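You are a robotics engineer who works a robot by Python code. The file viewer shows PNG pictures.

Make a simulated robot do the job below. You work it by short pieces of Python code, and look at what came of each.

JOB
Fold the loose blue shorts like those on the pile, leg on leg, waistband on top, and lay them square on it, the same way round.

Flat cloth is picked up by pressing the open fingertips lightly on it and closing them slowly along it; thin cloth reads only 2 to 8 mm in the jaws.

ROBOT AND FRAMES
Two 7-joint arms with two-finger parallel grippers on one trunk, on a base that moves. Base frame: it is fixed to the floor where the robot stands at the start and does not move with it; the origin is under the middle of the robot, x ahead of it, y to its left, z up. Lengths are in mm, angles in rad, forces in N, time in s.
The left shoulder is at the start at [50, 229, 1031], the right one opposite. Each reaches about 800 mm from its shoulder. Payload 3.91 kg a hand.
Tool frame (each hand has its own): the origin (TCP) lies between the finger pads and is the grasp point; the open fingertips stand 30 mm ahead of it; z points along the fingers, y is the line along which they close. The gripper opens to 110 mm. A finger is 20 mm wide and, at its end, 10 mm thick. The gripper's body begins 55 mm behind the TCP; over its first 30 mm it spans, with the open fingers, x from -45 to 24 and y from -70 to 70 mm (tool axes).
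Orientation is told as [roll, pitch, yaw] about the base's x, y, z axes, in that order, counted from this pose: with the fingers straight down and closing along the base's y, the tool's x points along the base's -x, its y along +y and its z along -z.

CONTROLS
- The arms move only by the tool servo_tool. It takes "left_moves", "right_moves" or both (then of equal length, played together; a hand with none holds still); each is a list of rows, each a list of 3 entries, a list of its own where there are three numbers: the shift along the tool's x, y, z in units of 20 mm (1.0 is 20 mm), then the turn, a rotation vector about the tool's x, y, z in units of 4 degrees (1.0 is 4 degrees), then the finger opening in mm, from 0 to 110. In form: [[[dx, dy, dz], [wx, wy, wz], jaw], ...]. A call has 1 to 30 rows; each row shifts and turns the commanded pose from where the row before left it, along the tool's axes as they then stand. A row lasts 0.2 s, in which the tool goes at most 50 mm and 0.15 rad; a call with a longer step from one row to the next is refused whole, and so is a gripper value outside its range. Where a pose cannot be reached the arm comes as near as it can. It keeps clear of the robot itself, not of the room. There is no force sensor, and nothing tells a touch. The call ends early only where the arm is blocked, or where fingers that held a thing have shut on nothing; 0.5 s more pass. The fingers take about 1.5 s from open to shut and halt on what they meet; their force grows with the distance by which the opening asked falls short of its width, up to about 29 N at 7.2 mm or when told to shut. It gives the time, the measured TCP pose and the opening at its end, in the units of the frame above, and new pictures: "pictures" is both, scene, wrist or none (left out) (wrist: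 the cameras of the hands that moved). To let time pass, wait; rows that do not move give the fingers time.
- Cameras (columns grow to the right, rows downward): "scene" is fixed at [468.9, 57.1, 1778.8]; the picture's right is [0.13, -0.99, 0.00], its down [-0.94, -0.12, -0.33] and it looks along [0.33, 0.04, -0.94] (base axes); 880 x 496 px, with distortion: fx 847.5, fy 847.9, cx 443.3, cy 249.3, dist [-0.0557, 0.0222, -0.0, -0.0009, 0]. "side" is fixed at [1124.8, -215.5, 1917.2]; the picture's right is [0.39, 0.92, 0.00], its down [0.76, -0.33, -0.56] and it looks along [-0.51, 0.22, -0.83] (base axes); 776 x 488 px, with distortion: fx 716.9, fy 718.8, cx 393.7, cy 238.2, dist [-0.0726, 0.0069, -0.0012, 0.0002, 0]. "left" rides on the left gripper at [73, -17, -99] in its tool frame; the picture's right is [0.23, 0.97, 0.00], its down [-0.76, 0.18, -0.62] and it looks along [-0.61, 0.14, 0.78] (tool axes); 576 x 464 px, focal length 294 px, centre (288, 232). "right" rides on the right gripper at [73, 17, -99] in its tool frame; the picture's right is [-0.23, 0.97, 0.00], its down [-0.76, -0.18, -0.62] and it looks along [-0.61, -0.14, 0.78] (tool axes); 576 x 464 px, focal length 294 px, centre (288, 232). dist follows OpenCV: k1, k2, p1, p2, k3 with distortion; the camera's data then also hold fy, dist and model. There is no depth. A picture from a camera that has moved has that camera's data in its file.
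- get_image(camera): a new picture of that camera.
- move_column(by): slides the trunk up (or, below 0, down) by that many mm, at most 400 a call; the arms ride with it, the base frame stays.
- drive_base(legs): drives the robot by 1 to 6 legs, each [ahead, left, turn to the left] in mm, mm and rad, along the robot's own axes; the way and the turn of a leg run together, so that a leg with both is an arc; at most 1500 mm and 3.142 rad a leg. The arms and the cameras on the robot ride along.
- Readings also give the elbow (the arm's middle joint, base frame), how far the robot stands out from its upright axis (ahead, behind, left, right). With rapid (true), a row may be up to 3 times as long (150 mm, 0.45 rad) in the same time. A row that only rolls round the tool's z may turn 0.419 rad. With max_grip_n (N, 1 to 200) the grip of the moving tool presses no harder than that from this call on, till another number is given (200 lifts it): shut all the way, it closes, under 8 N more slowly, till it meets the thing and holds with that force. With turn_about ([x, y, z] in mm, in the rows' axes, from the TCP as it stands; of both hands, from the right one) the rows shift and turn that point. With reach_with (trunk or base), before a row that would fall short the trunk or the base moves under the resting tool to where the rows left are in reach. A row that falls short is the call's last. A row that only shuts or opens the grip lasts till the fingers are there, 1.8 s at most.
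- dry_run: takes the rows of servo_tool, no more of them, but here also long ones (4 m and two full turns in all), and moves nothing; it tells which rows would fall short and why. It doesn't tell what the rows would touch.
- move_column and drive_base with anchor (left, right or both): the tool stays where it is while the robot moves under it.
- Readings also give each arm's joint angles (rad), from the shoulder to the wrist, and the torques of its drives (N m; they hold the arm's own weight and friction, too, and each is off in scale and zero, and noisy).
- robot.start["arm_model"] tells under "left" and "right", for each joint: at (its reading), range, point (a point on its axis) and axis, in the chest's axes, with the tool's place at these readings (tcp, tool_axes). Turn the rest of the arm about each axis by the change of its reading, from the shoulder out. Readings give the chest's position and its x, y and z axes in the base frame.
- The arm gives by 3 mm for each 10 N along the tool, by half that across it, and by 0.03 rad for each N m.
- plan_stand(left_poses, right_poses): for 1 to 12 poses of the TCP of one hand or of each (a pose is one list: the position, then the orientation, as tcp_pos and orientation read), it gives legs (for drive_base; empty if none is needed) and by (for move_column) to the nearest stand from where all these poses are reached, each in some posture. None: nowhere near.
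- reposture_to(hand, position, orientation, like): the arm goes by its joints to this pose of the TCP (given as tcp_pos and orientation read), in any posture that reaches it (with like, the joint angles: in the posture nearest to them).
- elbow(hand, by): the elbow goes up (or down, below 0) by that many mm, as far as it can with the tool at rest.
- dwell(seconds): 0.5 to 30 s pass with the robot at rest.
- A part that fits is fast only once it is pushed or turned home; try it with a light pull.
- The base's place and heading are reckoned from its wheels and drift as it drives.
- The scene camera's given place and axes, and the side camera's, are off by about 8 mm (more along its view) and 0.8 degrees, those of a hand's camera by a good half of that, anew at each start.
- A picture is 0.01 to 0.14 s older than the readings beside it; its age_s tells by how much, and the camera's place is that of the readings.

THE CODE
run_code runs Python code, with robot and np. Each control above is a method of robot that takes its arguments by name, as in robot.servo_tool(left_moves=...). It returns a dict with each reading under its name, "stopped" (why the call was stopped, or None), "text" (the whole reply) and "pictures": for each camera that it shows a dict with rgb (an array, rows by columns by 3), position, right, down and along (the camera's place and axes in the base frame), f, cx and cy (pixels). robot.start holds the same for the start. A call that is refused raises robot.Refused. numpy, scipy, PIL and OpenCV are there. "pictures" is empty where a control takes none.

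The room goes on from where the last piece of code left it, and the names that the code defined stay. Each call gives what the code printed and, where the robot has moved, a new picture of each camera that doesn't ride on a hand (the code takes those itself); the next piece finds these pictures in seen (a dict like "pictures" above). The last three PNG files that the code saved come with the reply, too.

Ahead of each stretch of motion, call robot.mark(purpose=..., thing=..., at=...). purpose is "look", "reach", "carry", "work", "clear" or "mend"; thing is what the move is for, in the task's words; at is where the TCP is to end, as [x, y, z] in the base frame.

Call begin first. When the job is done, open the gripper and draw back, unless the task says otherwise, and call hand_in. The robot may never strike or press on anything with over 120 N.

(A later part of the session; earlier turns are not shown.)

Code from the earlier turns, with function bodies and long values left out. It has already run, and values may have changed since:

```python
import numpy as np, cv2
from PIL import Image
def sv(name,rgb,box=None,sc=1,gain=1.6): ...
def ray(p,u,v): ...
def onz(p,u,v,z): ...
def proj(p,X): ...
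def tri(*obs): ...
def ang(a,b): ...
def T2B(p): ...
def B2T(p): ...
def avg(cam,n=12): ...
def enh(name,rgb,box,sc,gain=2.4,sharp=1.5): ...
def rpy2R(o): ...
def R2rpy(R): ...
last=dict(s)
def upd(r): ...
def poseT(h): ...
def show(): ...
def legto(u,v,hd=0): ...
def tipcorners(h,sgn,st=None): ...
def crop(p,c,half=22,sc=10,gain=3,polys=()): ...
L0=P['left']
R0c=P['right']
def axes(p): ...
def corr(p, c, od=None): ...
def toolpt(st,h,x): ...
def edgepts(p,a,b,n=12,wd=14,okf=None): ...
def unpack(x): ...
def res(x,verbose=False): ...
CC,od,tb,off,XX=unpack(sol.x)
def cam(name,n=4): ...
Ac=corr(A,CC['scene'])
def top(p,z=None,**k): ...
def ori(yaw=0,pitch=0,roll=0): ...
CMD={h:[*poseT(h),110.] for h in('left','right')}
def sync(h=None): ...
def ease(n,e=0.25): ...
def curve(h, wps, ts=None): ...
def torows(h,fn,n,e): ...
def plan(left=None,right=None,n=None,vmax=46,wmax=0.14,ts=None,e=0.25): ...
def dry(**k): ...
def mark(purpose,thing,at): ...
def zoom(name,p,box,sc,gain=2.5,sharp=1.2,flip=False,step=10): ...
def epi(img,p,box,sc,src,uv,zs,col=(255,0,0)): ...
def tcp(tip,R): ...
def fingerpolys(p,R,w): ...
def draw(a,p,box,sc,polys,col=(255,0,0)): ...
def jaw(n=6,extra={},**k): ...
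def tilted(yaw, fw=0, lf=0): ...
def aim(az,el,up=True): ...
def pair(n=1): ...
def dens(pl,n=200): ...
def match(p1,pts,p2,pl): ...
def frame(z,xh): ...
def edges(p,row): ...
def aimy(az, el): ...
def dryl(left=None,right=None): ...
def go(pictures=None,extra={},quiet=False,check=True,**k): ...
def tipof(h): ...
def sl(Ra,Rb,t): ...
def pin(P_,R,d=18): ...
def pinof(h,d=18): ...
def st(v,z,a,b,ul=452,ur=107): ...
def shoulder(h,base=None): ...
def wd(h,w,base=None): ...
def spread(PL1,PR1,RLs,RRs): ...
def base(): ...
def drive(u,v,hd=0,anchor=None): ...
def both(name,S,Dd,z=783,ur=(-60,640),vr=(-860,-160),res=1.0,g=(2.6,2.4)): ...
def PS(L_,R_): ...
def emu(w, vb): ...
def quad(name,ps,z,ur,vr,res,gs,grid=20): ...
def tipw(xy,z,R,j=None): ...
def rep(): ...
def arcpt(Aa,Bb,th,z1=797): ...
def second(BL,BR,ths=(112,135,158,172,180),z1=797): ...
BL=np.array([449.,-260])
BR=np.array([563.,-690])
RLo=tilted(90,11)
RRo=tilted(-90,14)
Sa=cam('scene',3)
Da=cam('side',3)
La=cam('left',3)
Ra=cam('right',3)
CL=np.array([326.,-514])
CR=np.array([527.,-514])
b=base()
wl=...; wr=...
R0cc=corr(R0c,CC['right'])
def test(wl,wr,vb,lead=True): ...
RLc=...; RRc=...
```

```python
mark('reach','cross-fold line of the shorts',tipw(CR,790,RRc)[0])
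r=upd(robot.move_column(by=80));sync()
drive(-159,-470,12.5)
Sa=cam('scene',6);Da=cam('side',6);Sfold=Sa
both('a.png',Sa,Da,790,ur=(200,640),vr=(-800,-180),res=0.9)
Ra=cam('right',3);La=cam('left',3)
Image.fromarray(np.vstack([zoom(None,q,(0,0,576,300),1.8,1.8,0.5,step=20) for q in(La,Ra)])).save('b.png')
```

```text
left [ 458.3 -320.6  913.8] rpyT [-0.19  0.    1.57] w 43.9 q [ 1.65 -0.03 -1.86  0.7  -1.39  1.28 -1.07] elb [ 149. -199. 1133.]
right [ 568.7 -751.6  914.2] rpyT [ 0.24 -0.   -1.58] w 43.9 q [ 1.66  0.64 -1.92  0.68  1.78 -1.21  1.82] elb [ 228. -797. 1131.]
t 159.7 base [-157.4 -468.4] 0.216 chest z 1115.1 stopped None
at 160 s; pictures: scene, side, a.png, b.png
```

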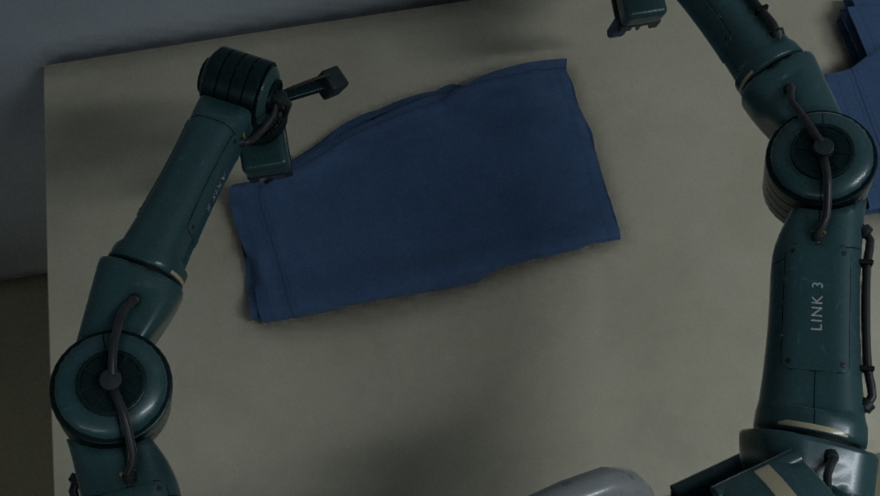

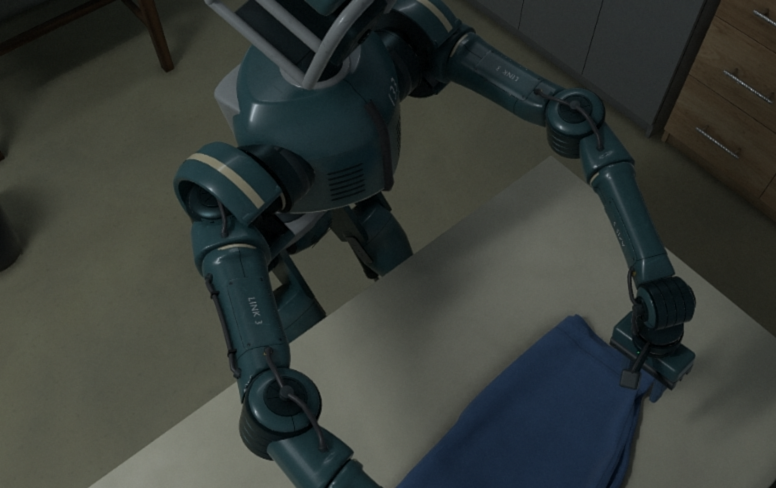

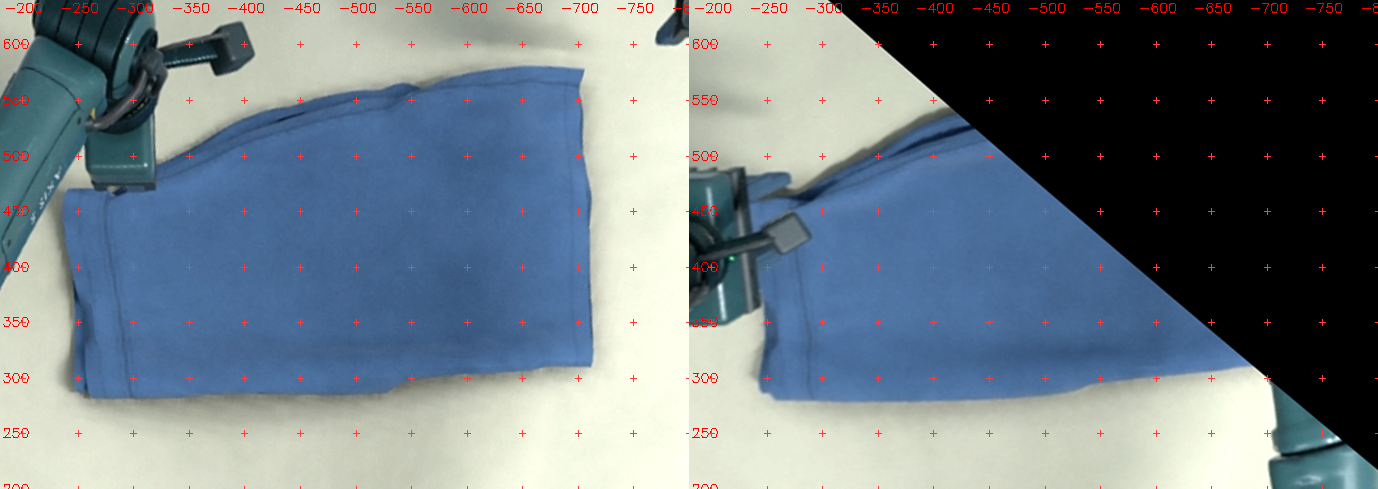

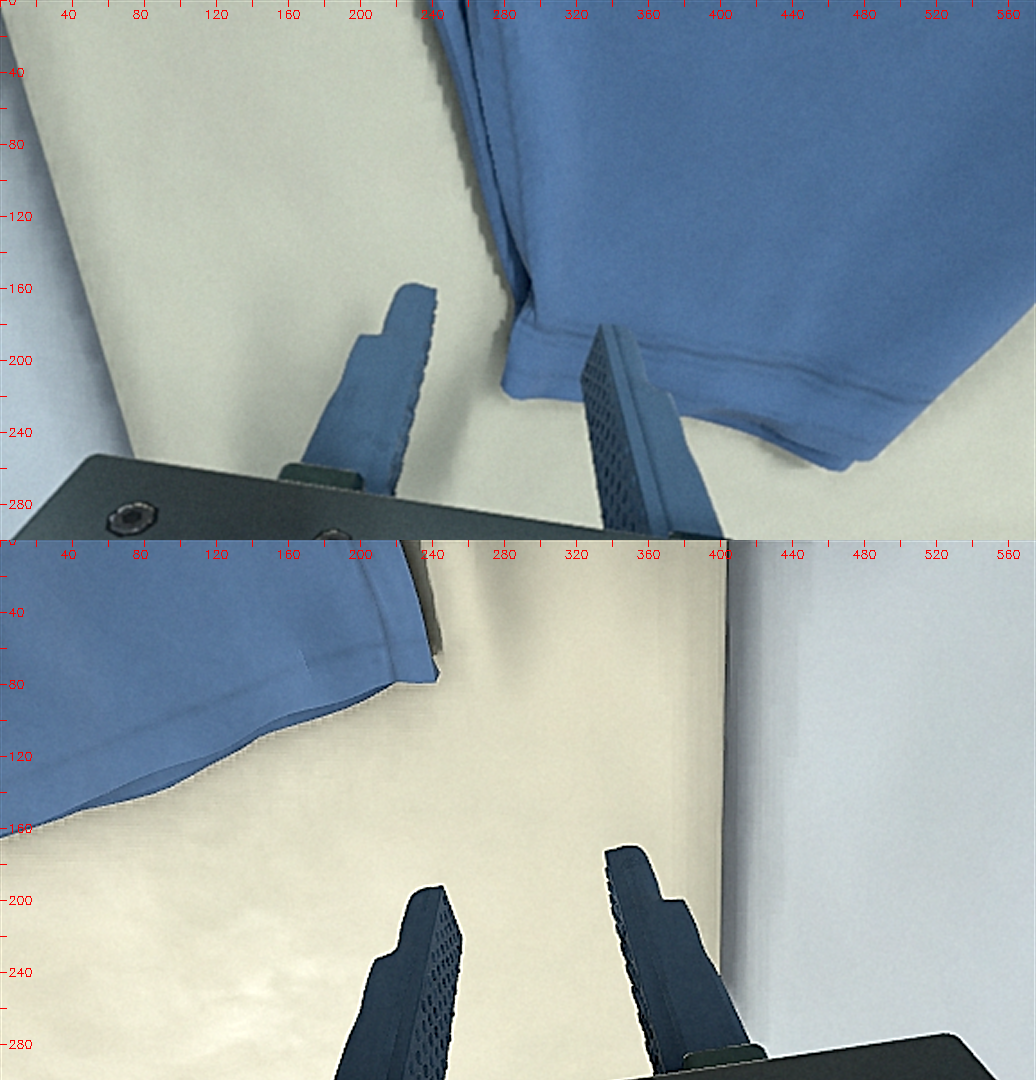

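```python
show()
print(base())
S=cam('scene',3); Dd=cam('side',3)
from PIL import Image
Image.fromarray(np.clip(S['rgb'],0,255).astype(np.uint8)).save('s.png')
Image.fromarray(np.clip(Dd['rgb'],0,255).astype(np.uint8)).save('d.png')
print(S.keys())
```

```text
left [ 458.3 -320.6  913.8] rpyT [-0.19  0.    1.57] w 43.9 q [ 1.65 -0.03 -1.86  0.7  -1.39  1.28 -1.07] elb [ 149. -199. 1133.]
right [ 568.7 -751.6  914.2] rpyT [ 0.24 -0.   -1.58] w 43.9 q [ 1.66  0.64 -1.92  0.68  1.78 -1.21  1.82] elb [ 228. -797. 1131.]
t 159.7 base [-157.4 -468.4] 0.216 chest z 1115.1 stopped None
[-157.41372826 -468.35850028   12.37079074]
dict_keys(['position', 'right', 'down', 'along', 'f', 'cx', 'cy', 'fy', 'dist', 'model', 'age_s', 'rgb'])
at 160 s; pictures: s.png, d.png
```

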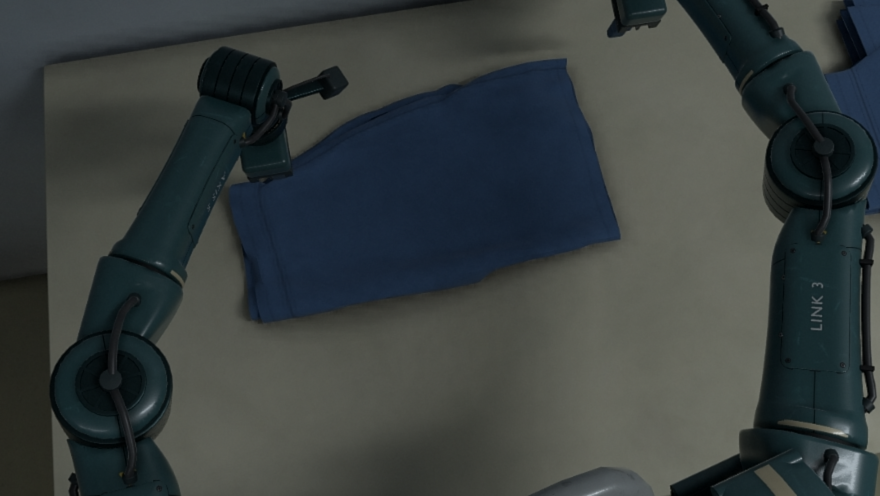

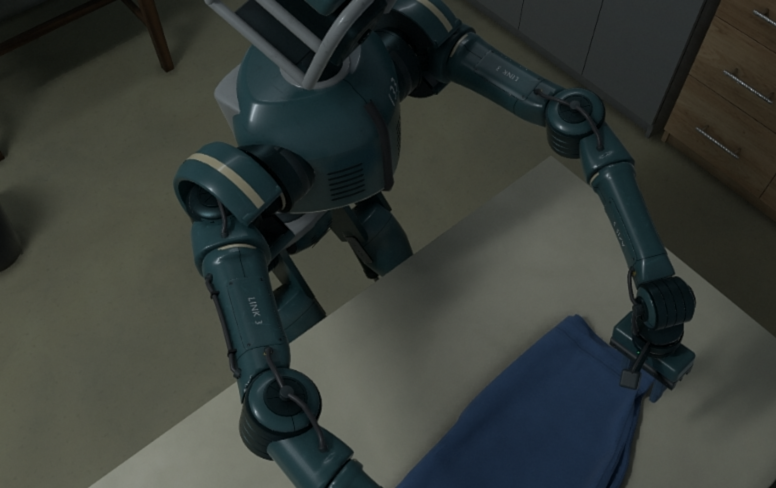

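```python
zoom('pile.png',Ac,(740,0,880,240),4)
```

```text
at 160 s; pictures: pile.png
```

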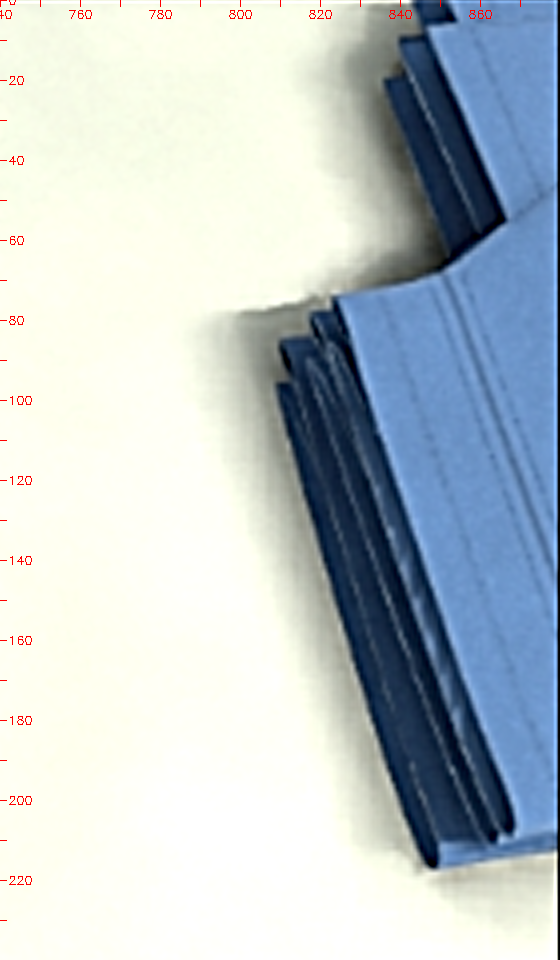

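```python
CL=(326,-514);CR=(527,-514);RLc=tilted(0,3);RRc=tilted(0,8)
wl=[tipw((385,-400),890,tilted(45,6),52),tipw(CL,845,RLc,60)]
wr=[tipw((550,-630),885,tilted(-45,10),52),tipw(CR,845,RRc,60)]
dry(left=wl,right=wr)
print(wd('left',wl),wd('right',wr))
both('b.png',S,Dd,z=790,ur=(200,660),vr=(-780,-180),res=0.8)
```

```text
rows 15
every row is in reach
[546, 551] [574, 583]
at 160 s; pictures: scene, side, b.png
```

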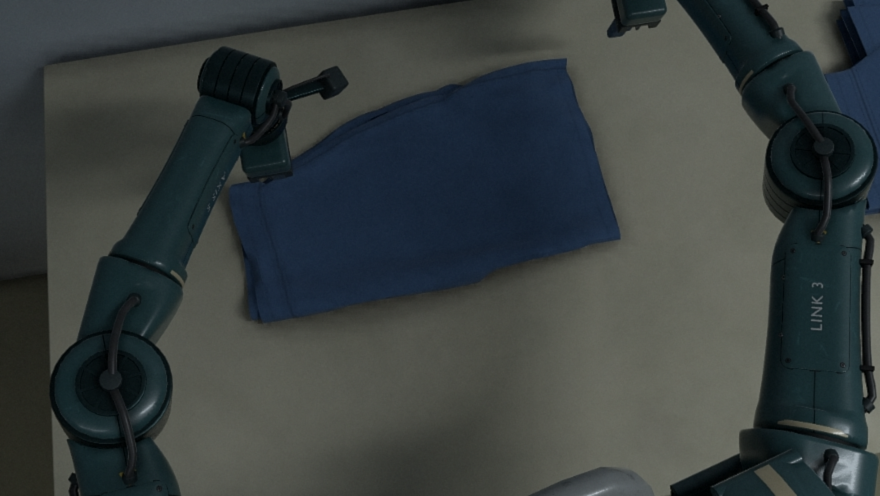

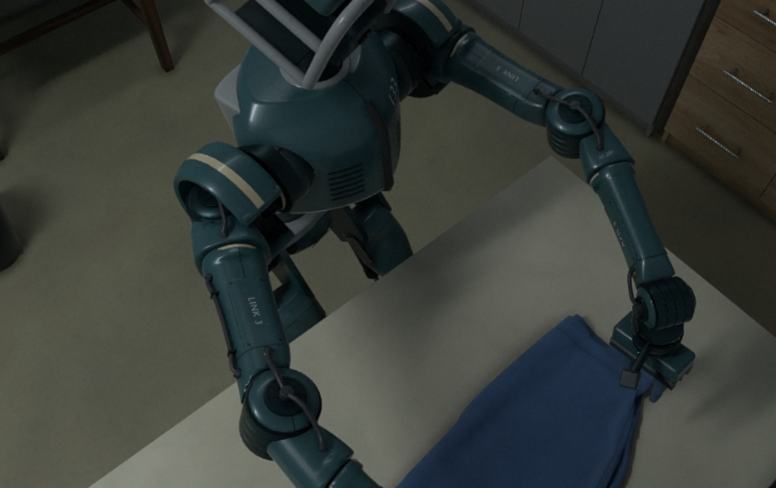

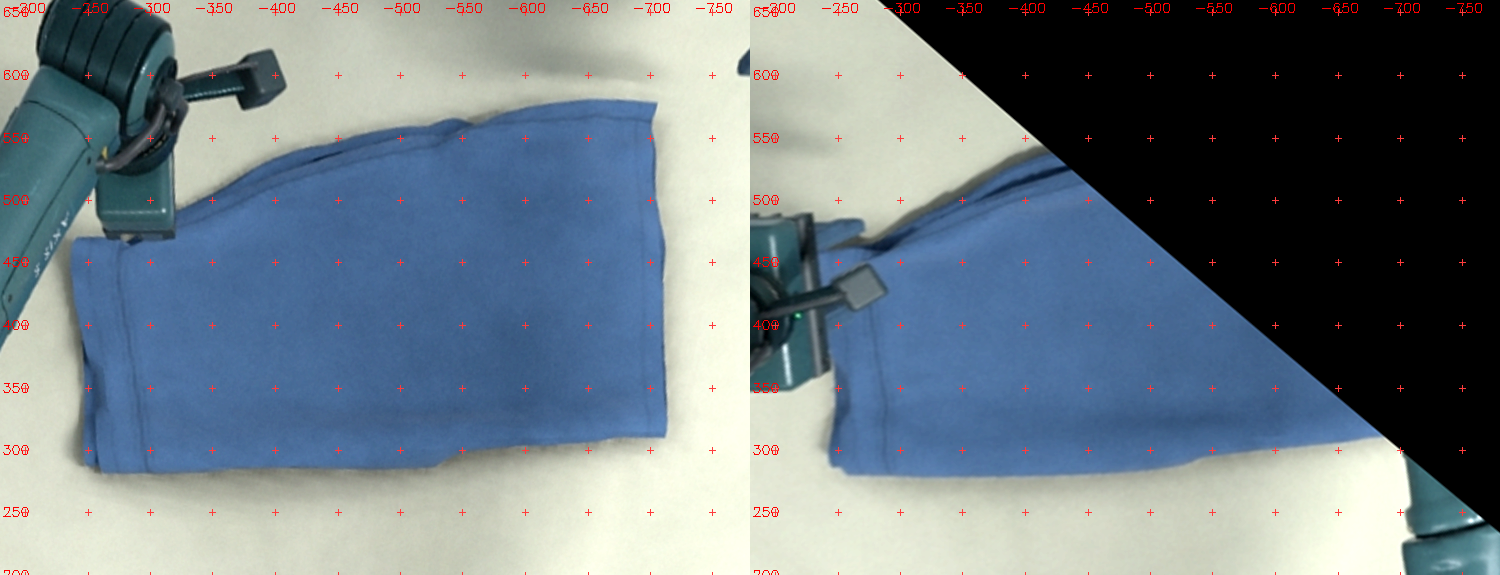

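```python
mark('reach','cross-fold line of the blue shorts',(326,-514,817))
go(left=wl,right=wr)
L=cam('left',3);Rr=cam('right',3)
quad('q.png',[L,Rr],790,(220,640),(-740,-240),0.7,(2.4,2.4),grid=50)
Image.fromarray(np.hstack([zoom(None,L,(0,0,576,464),1.3,step=50),zoom(None,Rr,(0,0,576,464),1.3,step=50)])).save('h.png')
```

```text
rows 15
left [ 324.  -514.2  874.6] rpyT [ 0.   -0.05  0.  ] w 59.4 q [ 1.61 -0.25 -1.82  1.04 -1.45  1.34 -2.08] elb [ 150. -268. 1122.]
right [ 522.6 -514.2  874.5] rpyT [-0.   -0.14  0.  ] w 58.4 q [ 1.58  0.24 -1.88  0.7   1.72 -1.28  0.66] elb [ 249. -677. 1113.]
t 163.2 base [-157.4 -468.7] 0.216 chest z 1115.5 stopped None
left err [-0.5 -0.2 -0.4] tq [14.83, 0.47, 4.67, -1.31, 0.0, 0.15, -0.07]
right err [-0.2 -0.2 -0.2] tq [15.73, 0.14, 4.0, -0.07, -0.22, 0.18, 0.01]
at 163 s; pictures: scene, side, q.png, h.png
```

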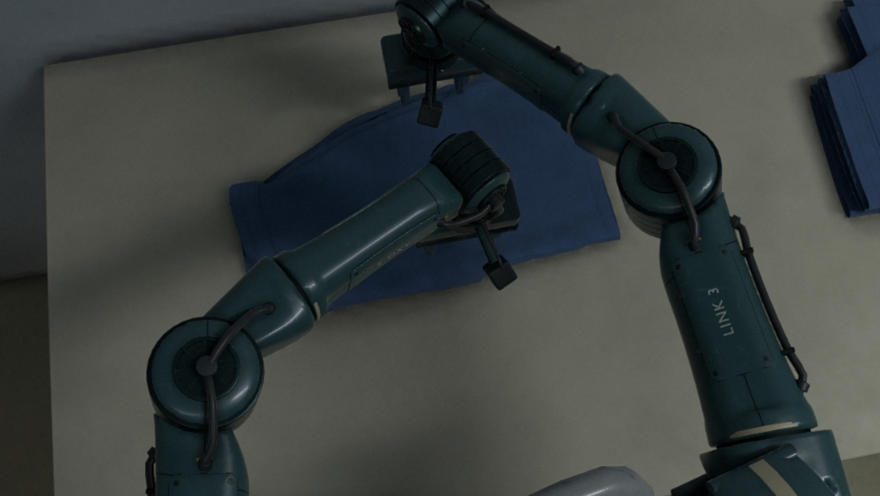

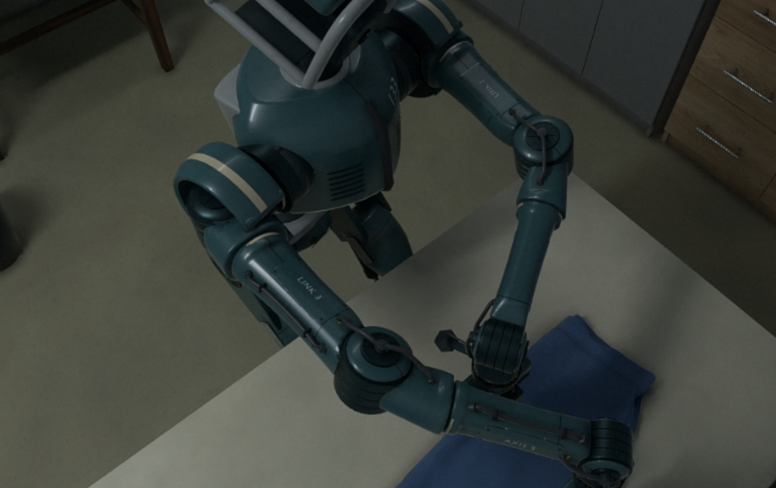

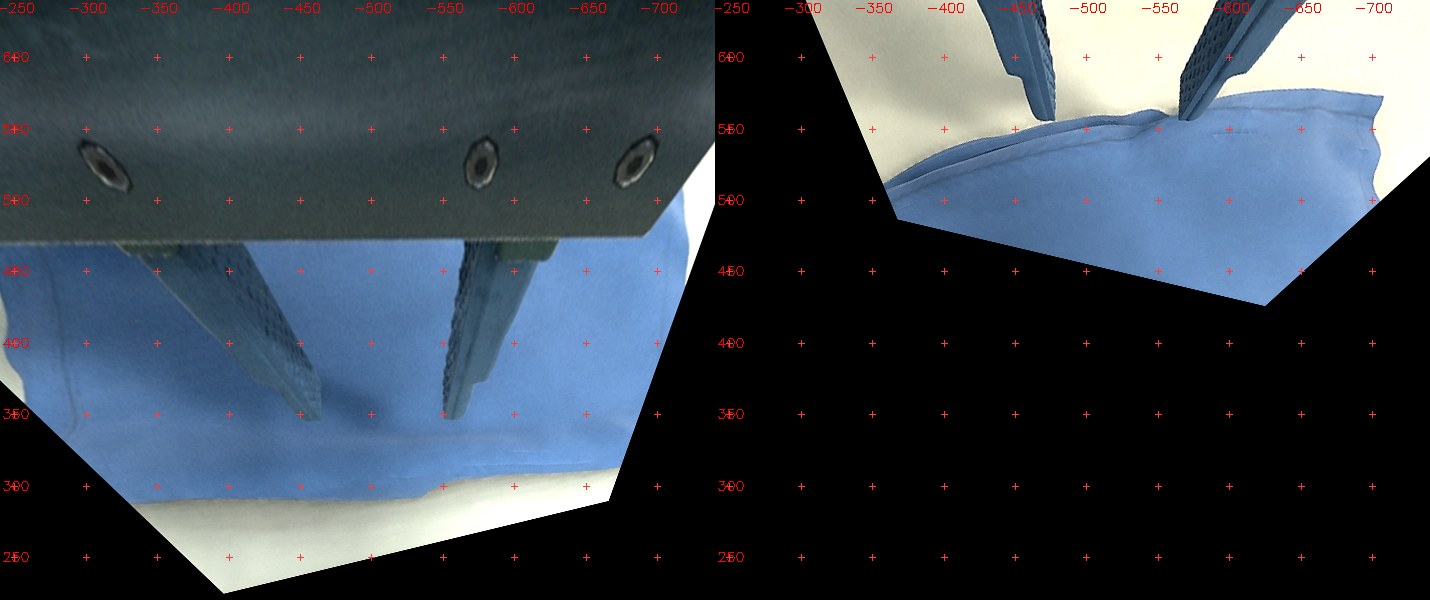

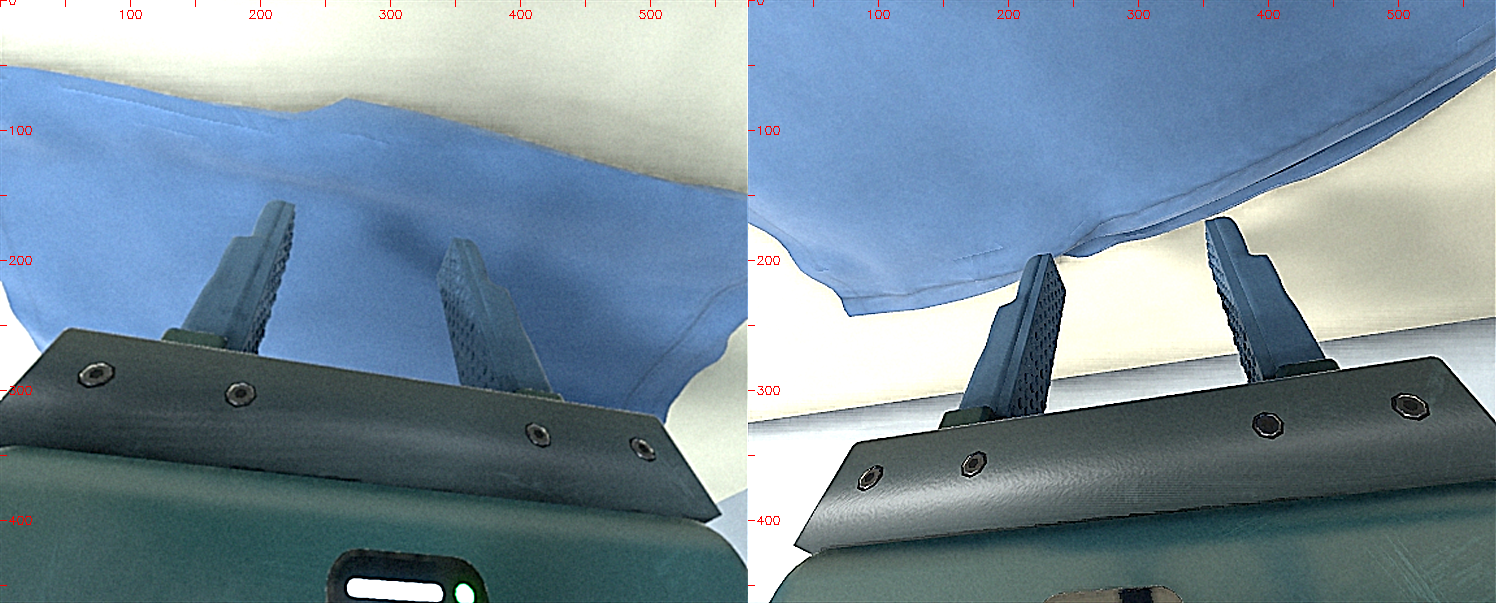

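```python
go(left=[tipw(CL,800,RLc),tipw(CL,787,RLc)],right=[tipw(CR,800,RRc),tipw(CR,787.5,RRc)],n=7,ts=[0,0.6,1])
print(tipof('left'),tipof('right'))
L=cam('left',3);Rr=cam('right',3)
Image.fromarray(np.hstack([zoom(None,L,(0,0,576,464),1.3,step=50),zoom(None,Rr,(0,0,576,464),1.3,step=50)])).save('h.png')
```

```text
Traceback (most recent call last):
  File "code81", line 1, in <module>
    go(left=[tipw(CL,800,RLc),tipw(CL,787,RLc)],right=[tipw(CR,800,RRc),tipw(CR,787.5,RRc)],n=7,ts=[0,0.6,1])
    ~~^^^^^^^^^^^^^^^^^^^^^^^^^^^^^^^^^^^^^^^^^^^^^^^^^^^^^^^^^^^^^^^^^^^^^^^^^^^^^^^^^^^^^^^^^^^^^^^^^^^^^^^
  File "code45", line 4, in go
    out=plan(**k);n=len(list(out.values())[0][0]);assert n<=30,n
  File "code13", line 30, in plan
    fns={h:(w if callable(w) else curve(h,w,ts)) for h,w in(('left',left),('right',right)) if w is not None}
                                  ~~~~~^^^^^^^^
  File "code13", line 21, in curve
    f=PchipInterpolator(ts,ps);sl=Slerp(ts,rr)
ValueError: The length of `y` along `axis`=0 doesn't match the length of `x`
at 163 s; pictures: none, as the robot has not moved
```

```python
o=plan(left=[tipw(CL,787,RLc)],right=[tipw(CR,787.5,RRc)],n=7)
print([np.round(np.linalg.norm(r[0])*20,1) for r in o['left'][0]])
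```

```text
[np.float64(4.1), np.float64(9.1), np.float64(10.5), np.float64(10.5), np.float64(10.5), np.float64(9.1), np.float64(4.1)]
at 163 s; pictures: none, as the robot has not moved
```

```python
go(left=[tipw(CL,800,RLc),tipw(CL,787,RLc)],right=[tipw(CR,800,RRc),tipw(CR,787.5,RRc)],n=7,ts=[0.6,1])
print(tipof('left'),tipof('right'))
L=cam('left',3);Rr=cam('right',3)
Image.fromarray(np.hstack([zoom(None,L,(0,0,576,464),1.3,step=50),zoom(None,Rr,(0,0,576,464),1.3,step=50)])).save('h.png')
```

```text
rows 7
left [ 324.2 -514.   819.2] rpyT [-0.   -0.05  0.  ] w 59.1 q [ 1.5  -0.28 -1.88  0.97 -1.5   1.26 -2.1 ] elb [ 148. -277. 1090.]
right [ 521.9 -513.9  818.1] rpyT [-0.   -0.14  0.  ] w 58.4 q [ 1.47  0.2  -1.86  0.6   1.69 -1.2   0.63] elb [ 246. -662. 1078.]
t 165.0 base [-157.4 -468.7] 0.216 chest z 1115.8 stopped None
left err [-0.2  0.   2.2] tq [12.08, -0.6, 3.19, -0.97, -0.05, -0.19, -0.02]
right err [-0.9  0.1  0.9] tq [14.74, -0.44, 3.2, 0.29, -0.09, 0.11, -0.02]
[ 325.8675673  -513.98263089  789.24372937] [ 526.07071113 -513.96741948  788.38526637]
at 165 s; pictures: scene, side, h.png
```

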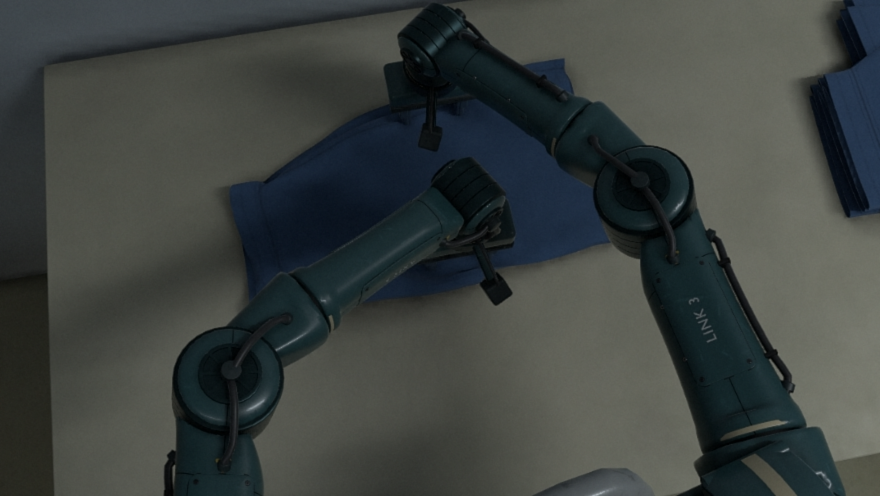

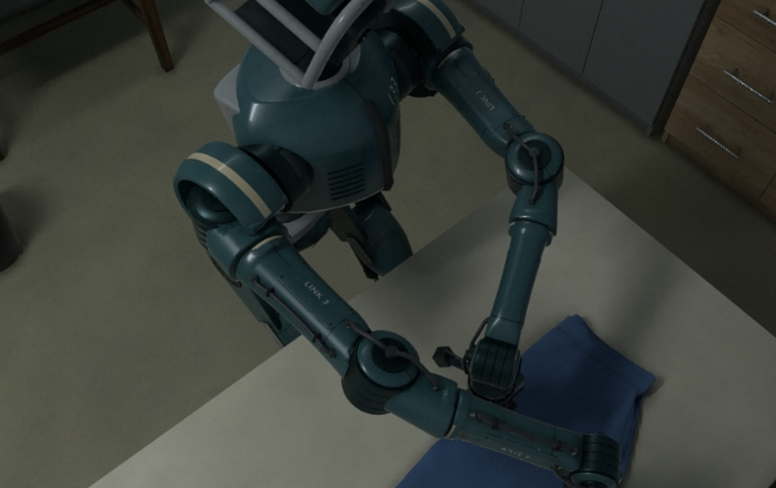

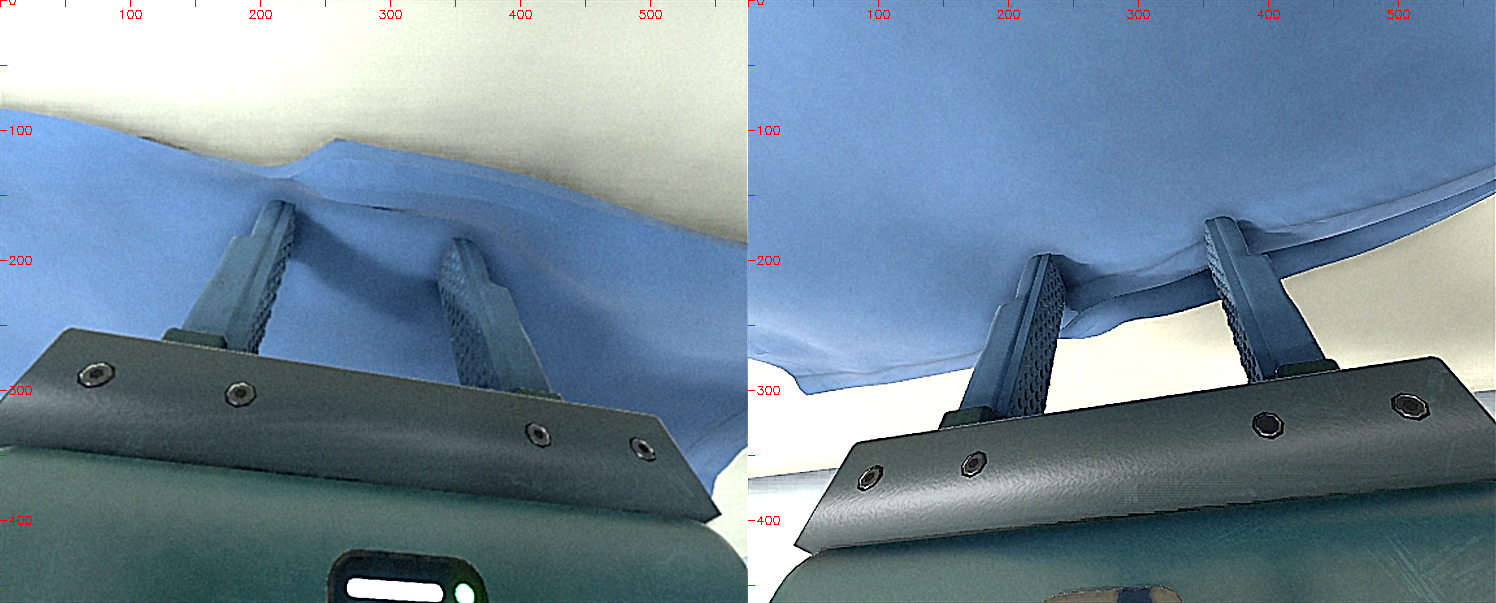

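```python
go(left=[tipw(CL,786.8,RLc)],right=[tipw(CR,786,RRc)],n=1)
jaw(10,left=0,right=0)
L=cam('left',3);Rr=cam('right',3)
Image.fromarray(np.hstack([zoom(None,L,(0,0,576,464),1.3,step=50),zoom(None,Rr,(0,0,576,464),1.3,step=50)])).save('h.png')
```

```text
rows 1
left [ 324.2 -514.1  819.3] rpyT [-0.   -0.05  0.  ] w 59.1 q [ 1.5  -0.28 -1.88  0.97 -1.5   1.26 -2.1 ] elb [ 149. -277. 1089.]
right [ 522.1 -513.7  817.4] rpyT [-0.   -0.14  0.  ] w 58.4 q [ 1.47  0.2  -1.86  0.6   1.69 -1.2   0.63] elb [ 246. -662. 1078.]
t 165.4 base [-157.4 -468.7] 0.216 chest z 1115.7 stopped None
left err [-0.2 -0.1  2.5] tq [11.66, -0.35, 2.91, -0.83, 0.0, -0.22, -0.06]
right err [-0.7  0.3  1.7] tq [13.22, -0.87, 3.16, 0.03, -0.05, 0.15, -0.06]
left w 16.5 err [ 0.2 -0.6  3.5] [13.12, -0.47, 3.36, -0.99, 0.06, 0.08, 0.0] stopped in row 7 (left hand): the held thing left the tool; the commanded pose is now the measured one
right w 17.2 err [-0.9  0.3  1.5] [14.24, -0.19, 3.11, 0.25, -0.06, 0.15, -0.05] stopped in row 7 (left hand): the held thing left the tool; the commanded pose is now the measured one
at 169 s; pictures: scene, side, h.png
```

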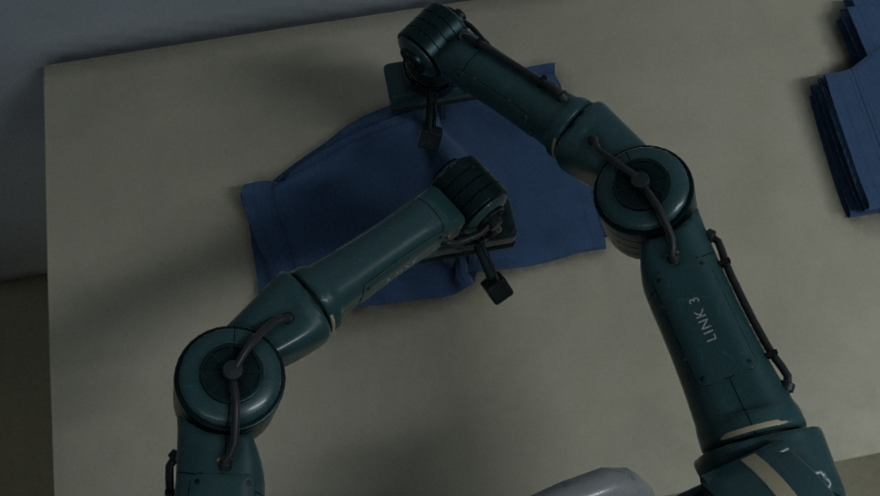

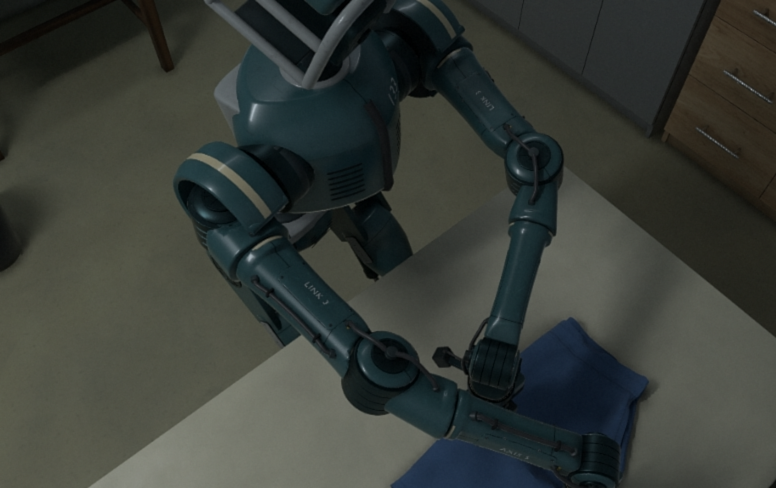

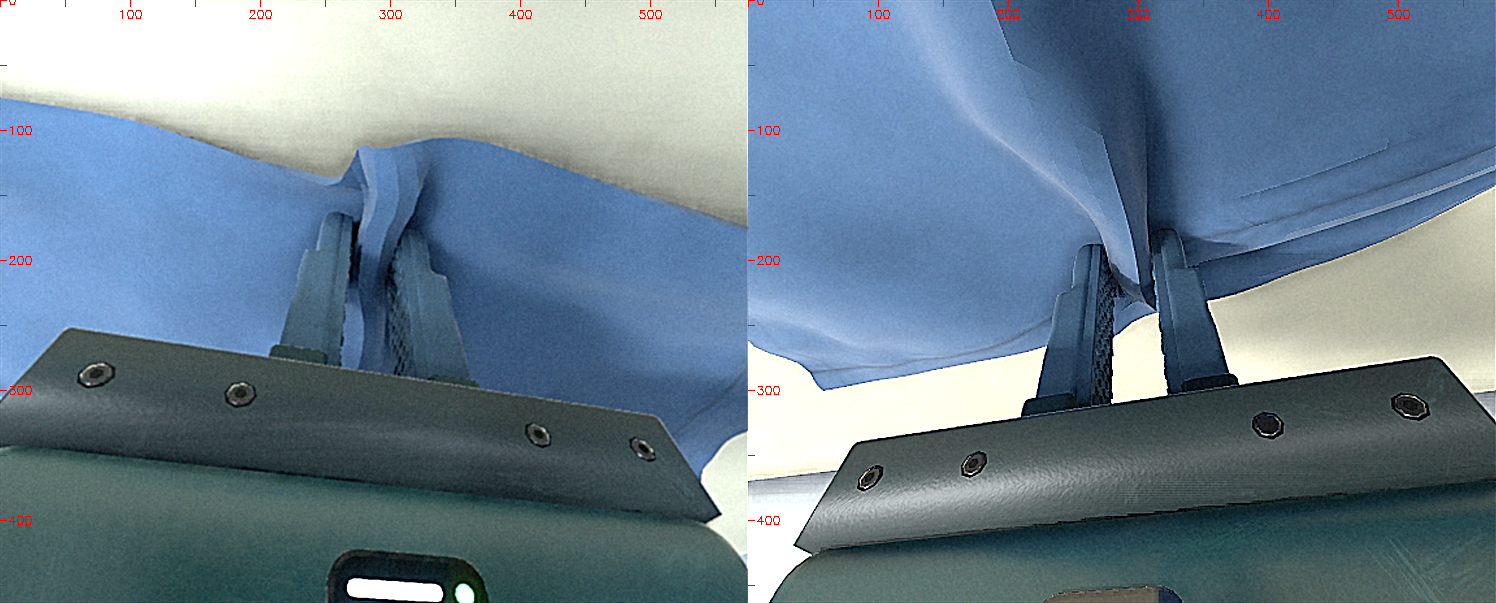

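```python
print(last['text'][:1500])
sync();CMD['left'][2]=17;CMD['right'][2]=17
rows=lambda dz:[[[0,0,dz/20 if i==0 else 0],[0,0,0],w] for i,w in enumerate([13,8,4,0,0])]
r=upd(robot.servo_tool(left_moves=rows(1.5),right_moves=rows(1.2)))
for h,dz in(('left',1.5),('right',1.2)): CMD[h][0]=CMD[h][0]+dz*CMD[h][1][:,2];CMD[h][2]=0.
show();print(tipof('left'),tipof('right'))
L=cam('left',3);Rr=cam('right',3)
Image.fromarray(np.hstack([zoom(None,L,(0,0,576,464),1.3,step=50),zoom(None,Rr,(0,0,576,464),1.3,step=50)])).save('h.png')
```

```text
time: 0.0
left_tcp_pos: [383.8, 243.0, 1147.7]
left_orientation: [0.0, -0.009, -0.005]
left_width: 109.9
left_joint angles: [2.751, 0.714, -2.208, 1.606, 2.382, -1.801, 0.702]
left_joint torques: [8.85, -2.85, 3.89, -4.2, 0.02, 0.0, 0.07]
left_elbow: [154.0, 420.0, 1252.8]
right_tcp_pos: [333.0, -110.7, 1157.2]
right_orientation: [0.003, -0.005, 0.002]
right_width: 109.9
right_joint angles: [2.688, 0.503, -1.937, 1.669, -0.613, 1.735, -2.082]
right_joint torques: [6.85, -1.01, 3.74, -3.26, -0.1, 0.09, -0.04]
right_elbow: [179.1, -362.0, 1280.1]
trunk travel left (down, up): [-251.0, 252.0]
robot x, y, heading: [0.9, 2.2, 0.004]
stands out: [430.0, 300.0, 490.0, 430.0]
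chest position: [0.2, 0.1, 1030.9]
chest axes: [[1.0, 0.0, 0.0], [0.0, 1.0, 0.0], [0.0, 0.0, 1.0]]
left [ 325.6 -515.2  820. ] rpyT [ 0.   -0.06  0.  ] w 7.9 q [ 1.5  -0.28 -1.88  0.96 -1.5   1.26 -2.1 ] elb [ 148. -279. 1090.]
right [ 522.3 -513.6  817. ] rpyT [ 0.   -0.14 -0.  ] w 5.3 q [ 1.46  0.2  -1.86  0.6   1.68 -1.2   0.63] elb [ 246. -662. 1077.]
t 175.0 base [-157.4 -468.7] 0.216 chest z 1115.6 stopped None
[ 327.22929314 -515.1526557   790.04708761] [ 526.47313866 -513.61900151  787.28520695]
at 175 s; pictures: scene, side, h.png
```

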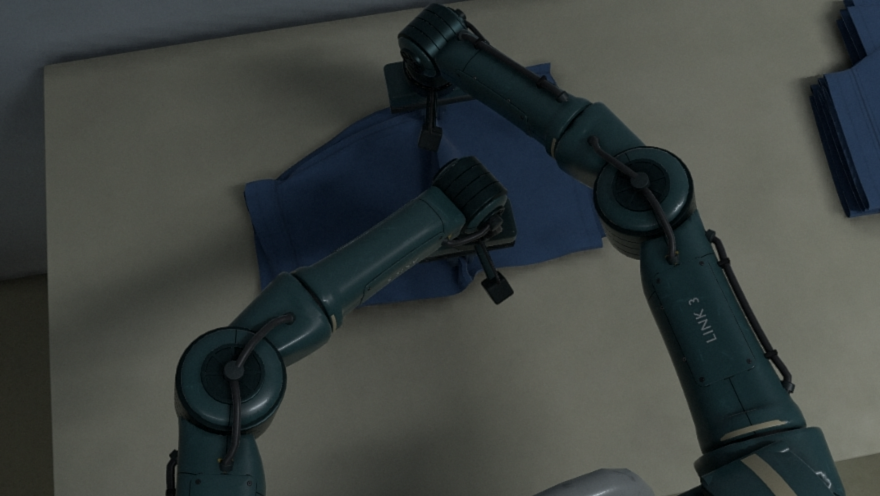

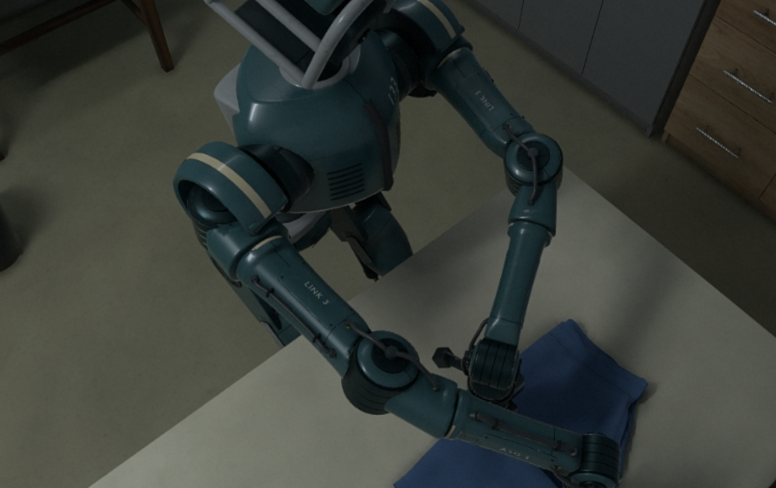

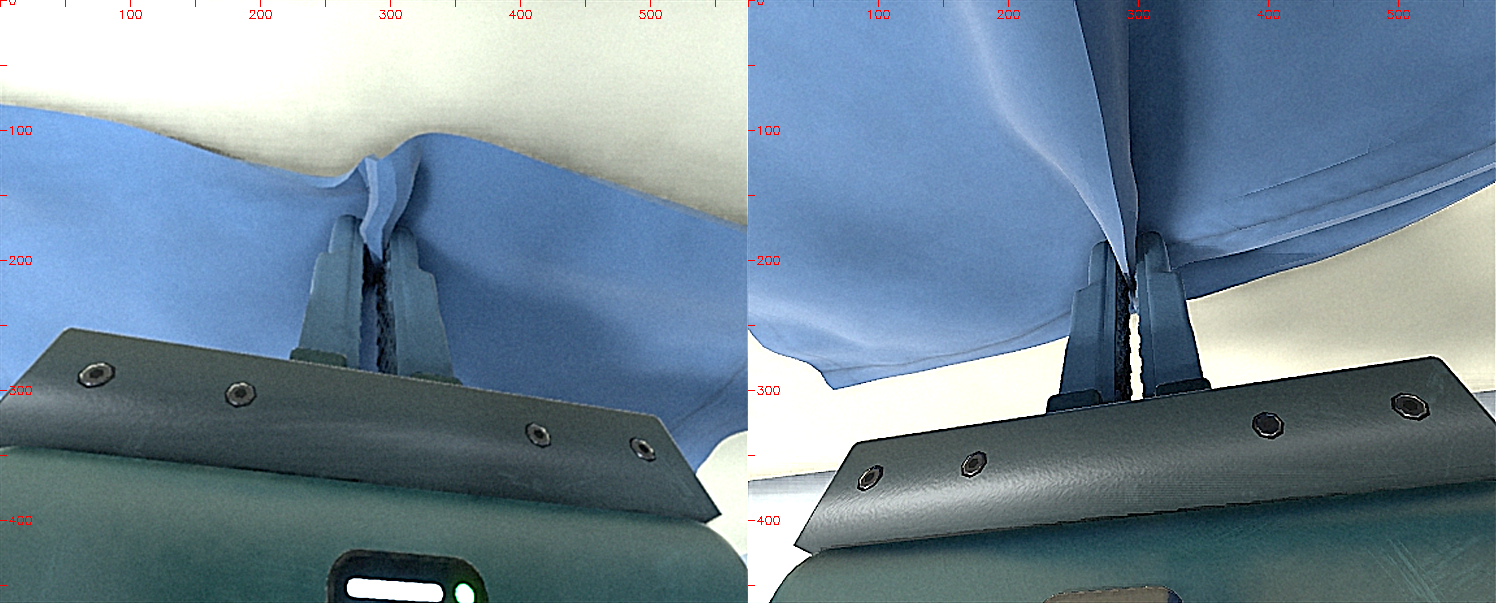

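```python
mark('work','fold the blue shorts across, by lifting the fold line',(326,-514,1119))
go(left=[tipw(CL,890,tilted(0,6,-3))],right=[tipw(CR,890,tilted(0,13))],n=8)
L=cam('left',3);Rr=cam('right',3);S=cam('scene',3);Dd=cam('side',3)
Image.fromarray(np.hstack([zoom(None,L,(0,0,576,464),1.3,step=50),zoom(None,Rr,(0,0,576,464),1.3,step=50)])).save('h.png')
zoom('zs.png',S,(230,20,660,340),3,step=20);zoom('zd.png',Dd,(360,280,700,488),4,step=20);
```

```text
rows 8
left [ 323.2 -512.5  918.7] rpyT [-0.06 -0.11  0.01] w 7.6 q [ 1.69 -0.18 -1.76  1.16 -1.45  1.33 -2.03] elb [ 151. -246. 1147.]
right [ 521.3 -513.6  918.2] rpyT [-0.   -0.22  0.  ] w 5.0 q [ 1.67  0.32 -1.86  0.89  1.65 -1.27  0.78] elb [ 247. -701. 1140.]
t 176.9 base [-157.4 -468.7] 0.216 chest z 1115.8 stopped None
left err [ 0.4 -0.1 -1.1] tq [14.44, 0.94, 5.26, -1.67, 0.04, -0.14, 0.01]
right err [ 1.1  0.4 -1. ] tq [15.48, -0.13, 5.02, -0.46, -0.37, 0.25, -0.06]
at 177 s; pictures: scene, side, h.png, zs.png, zd.png
```

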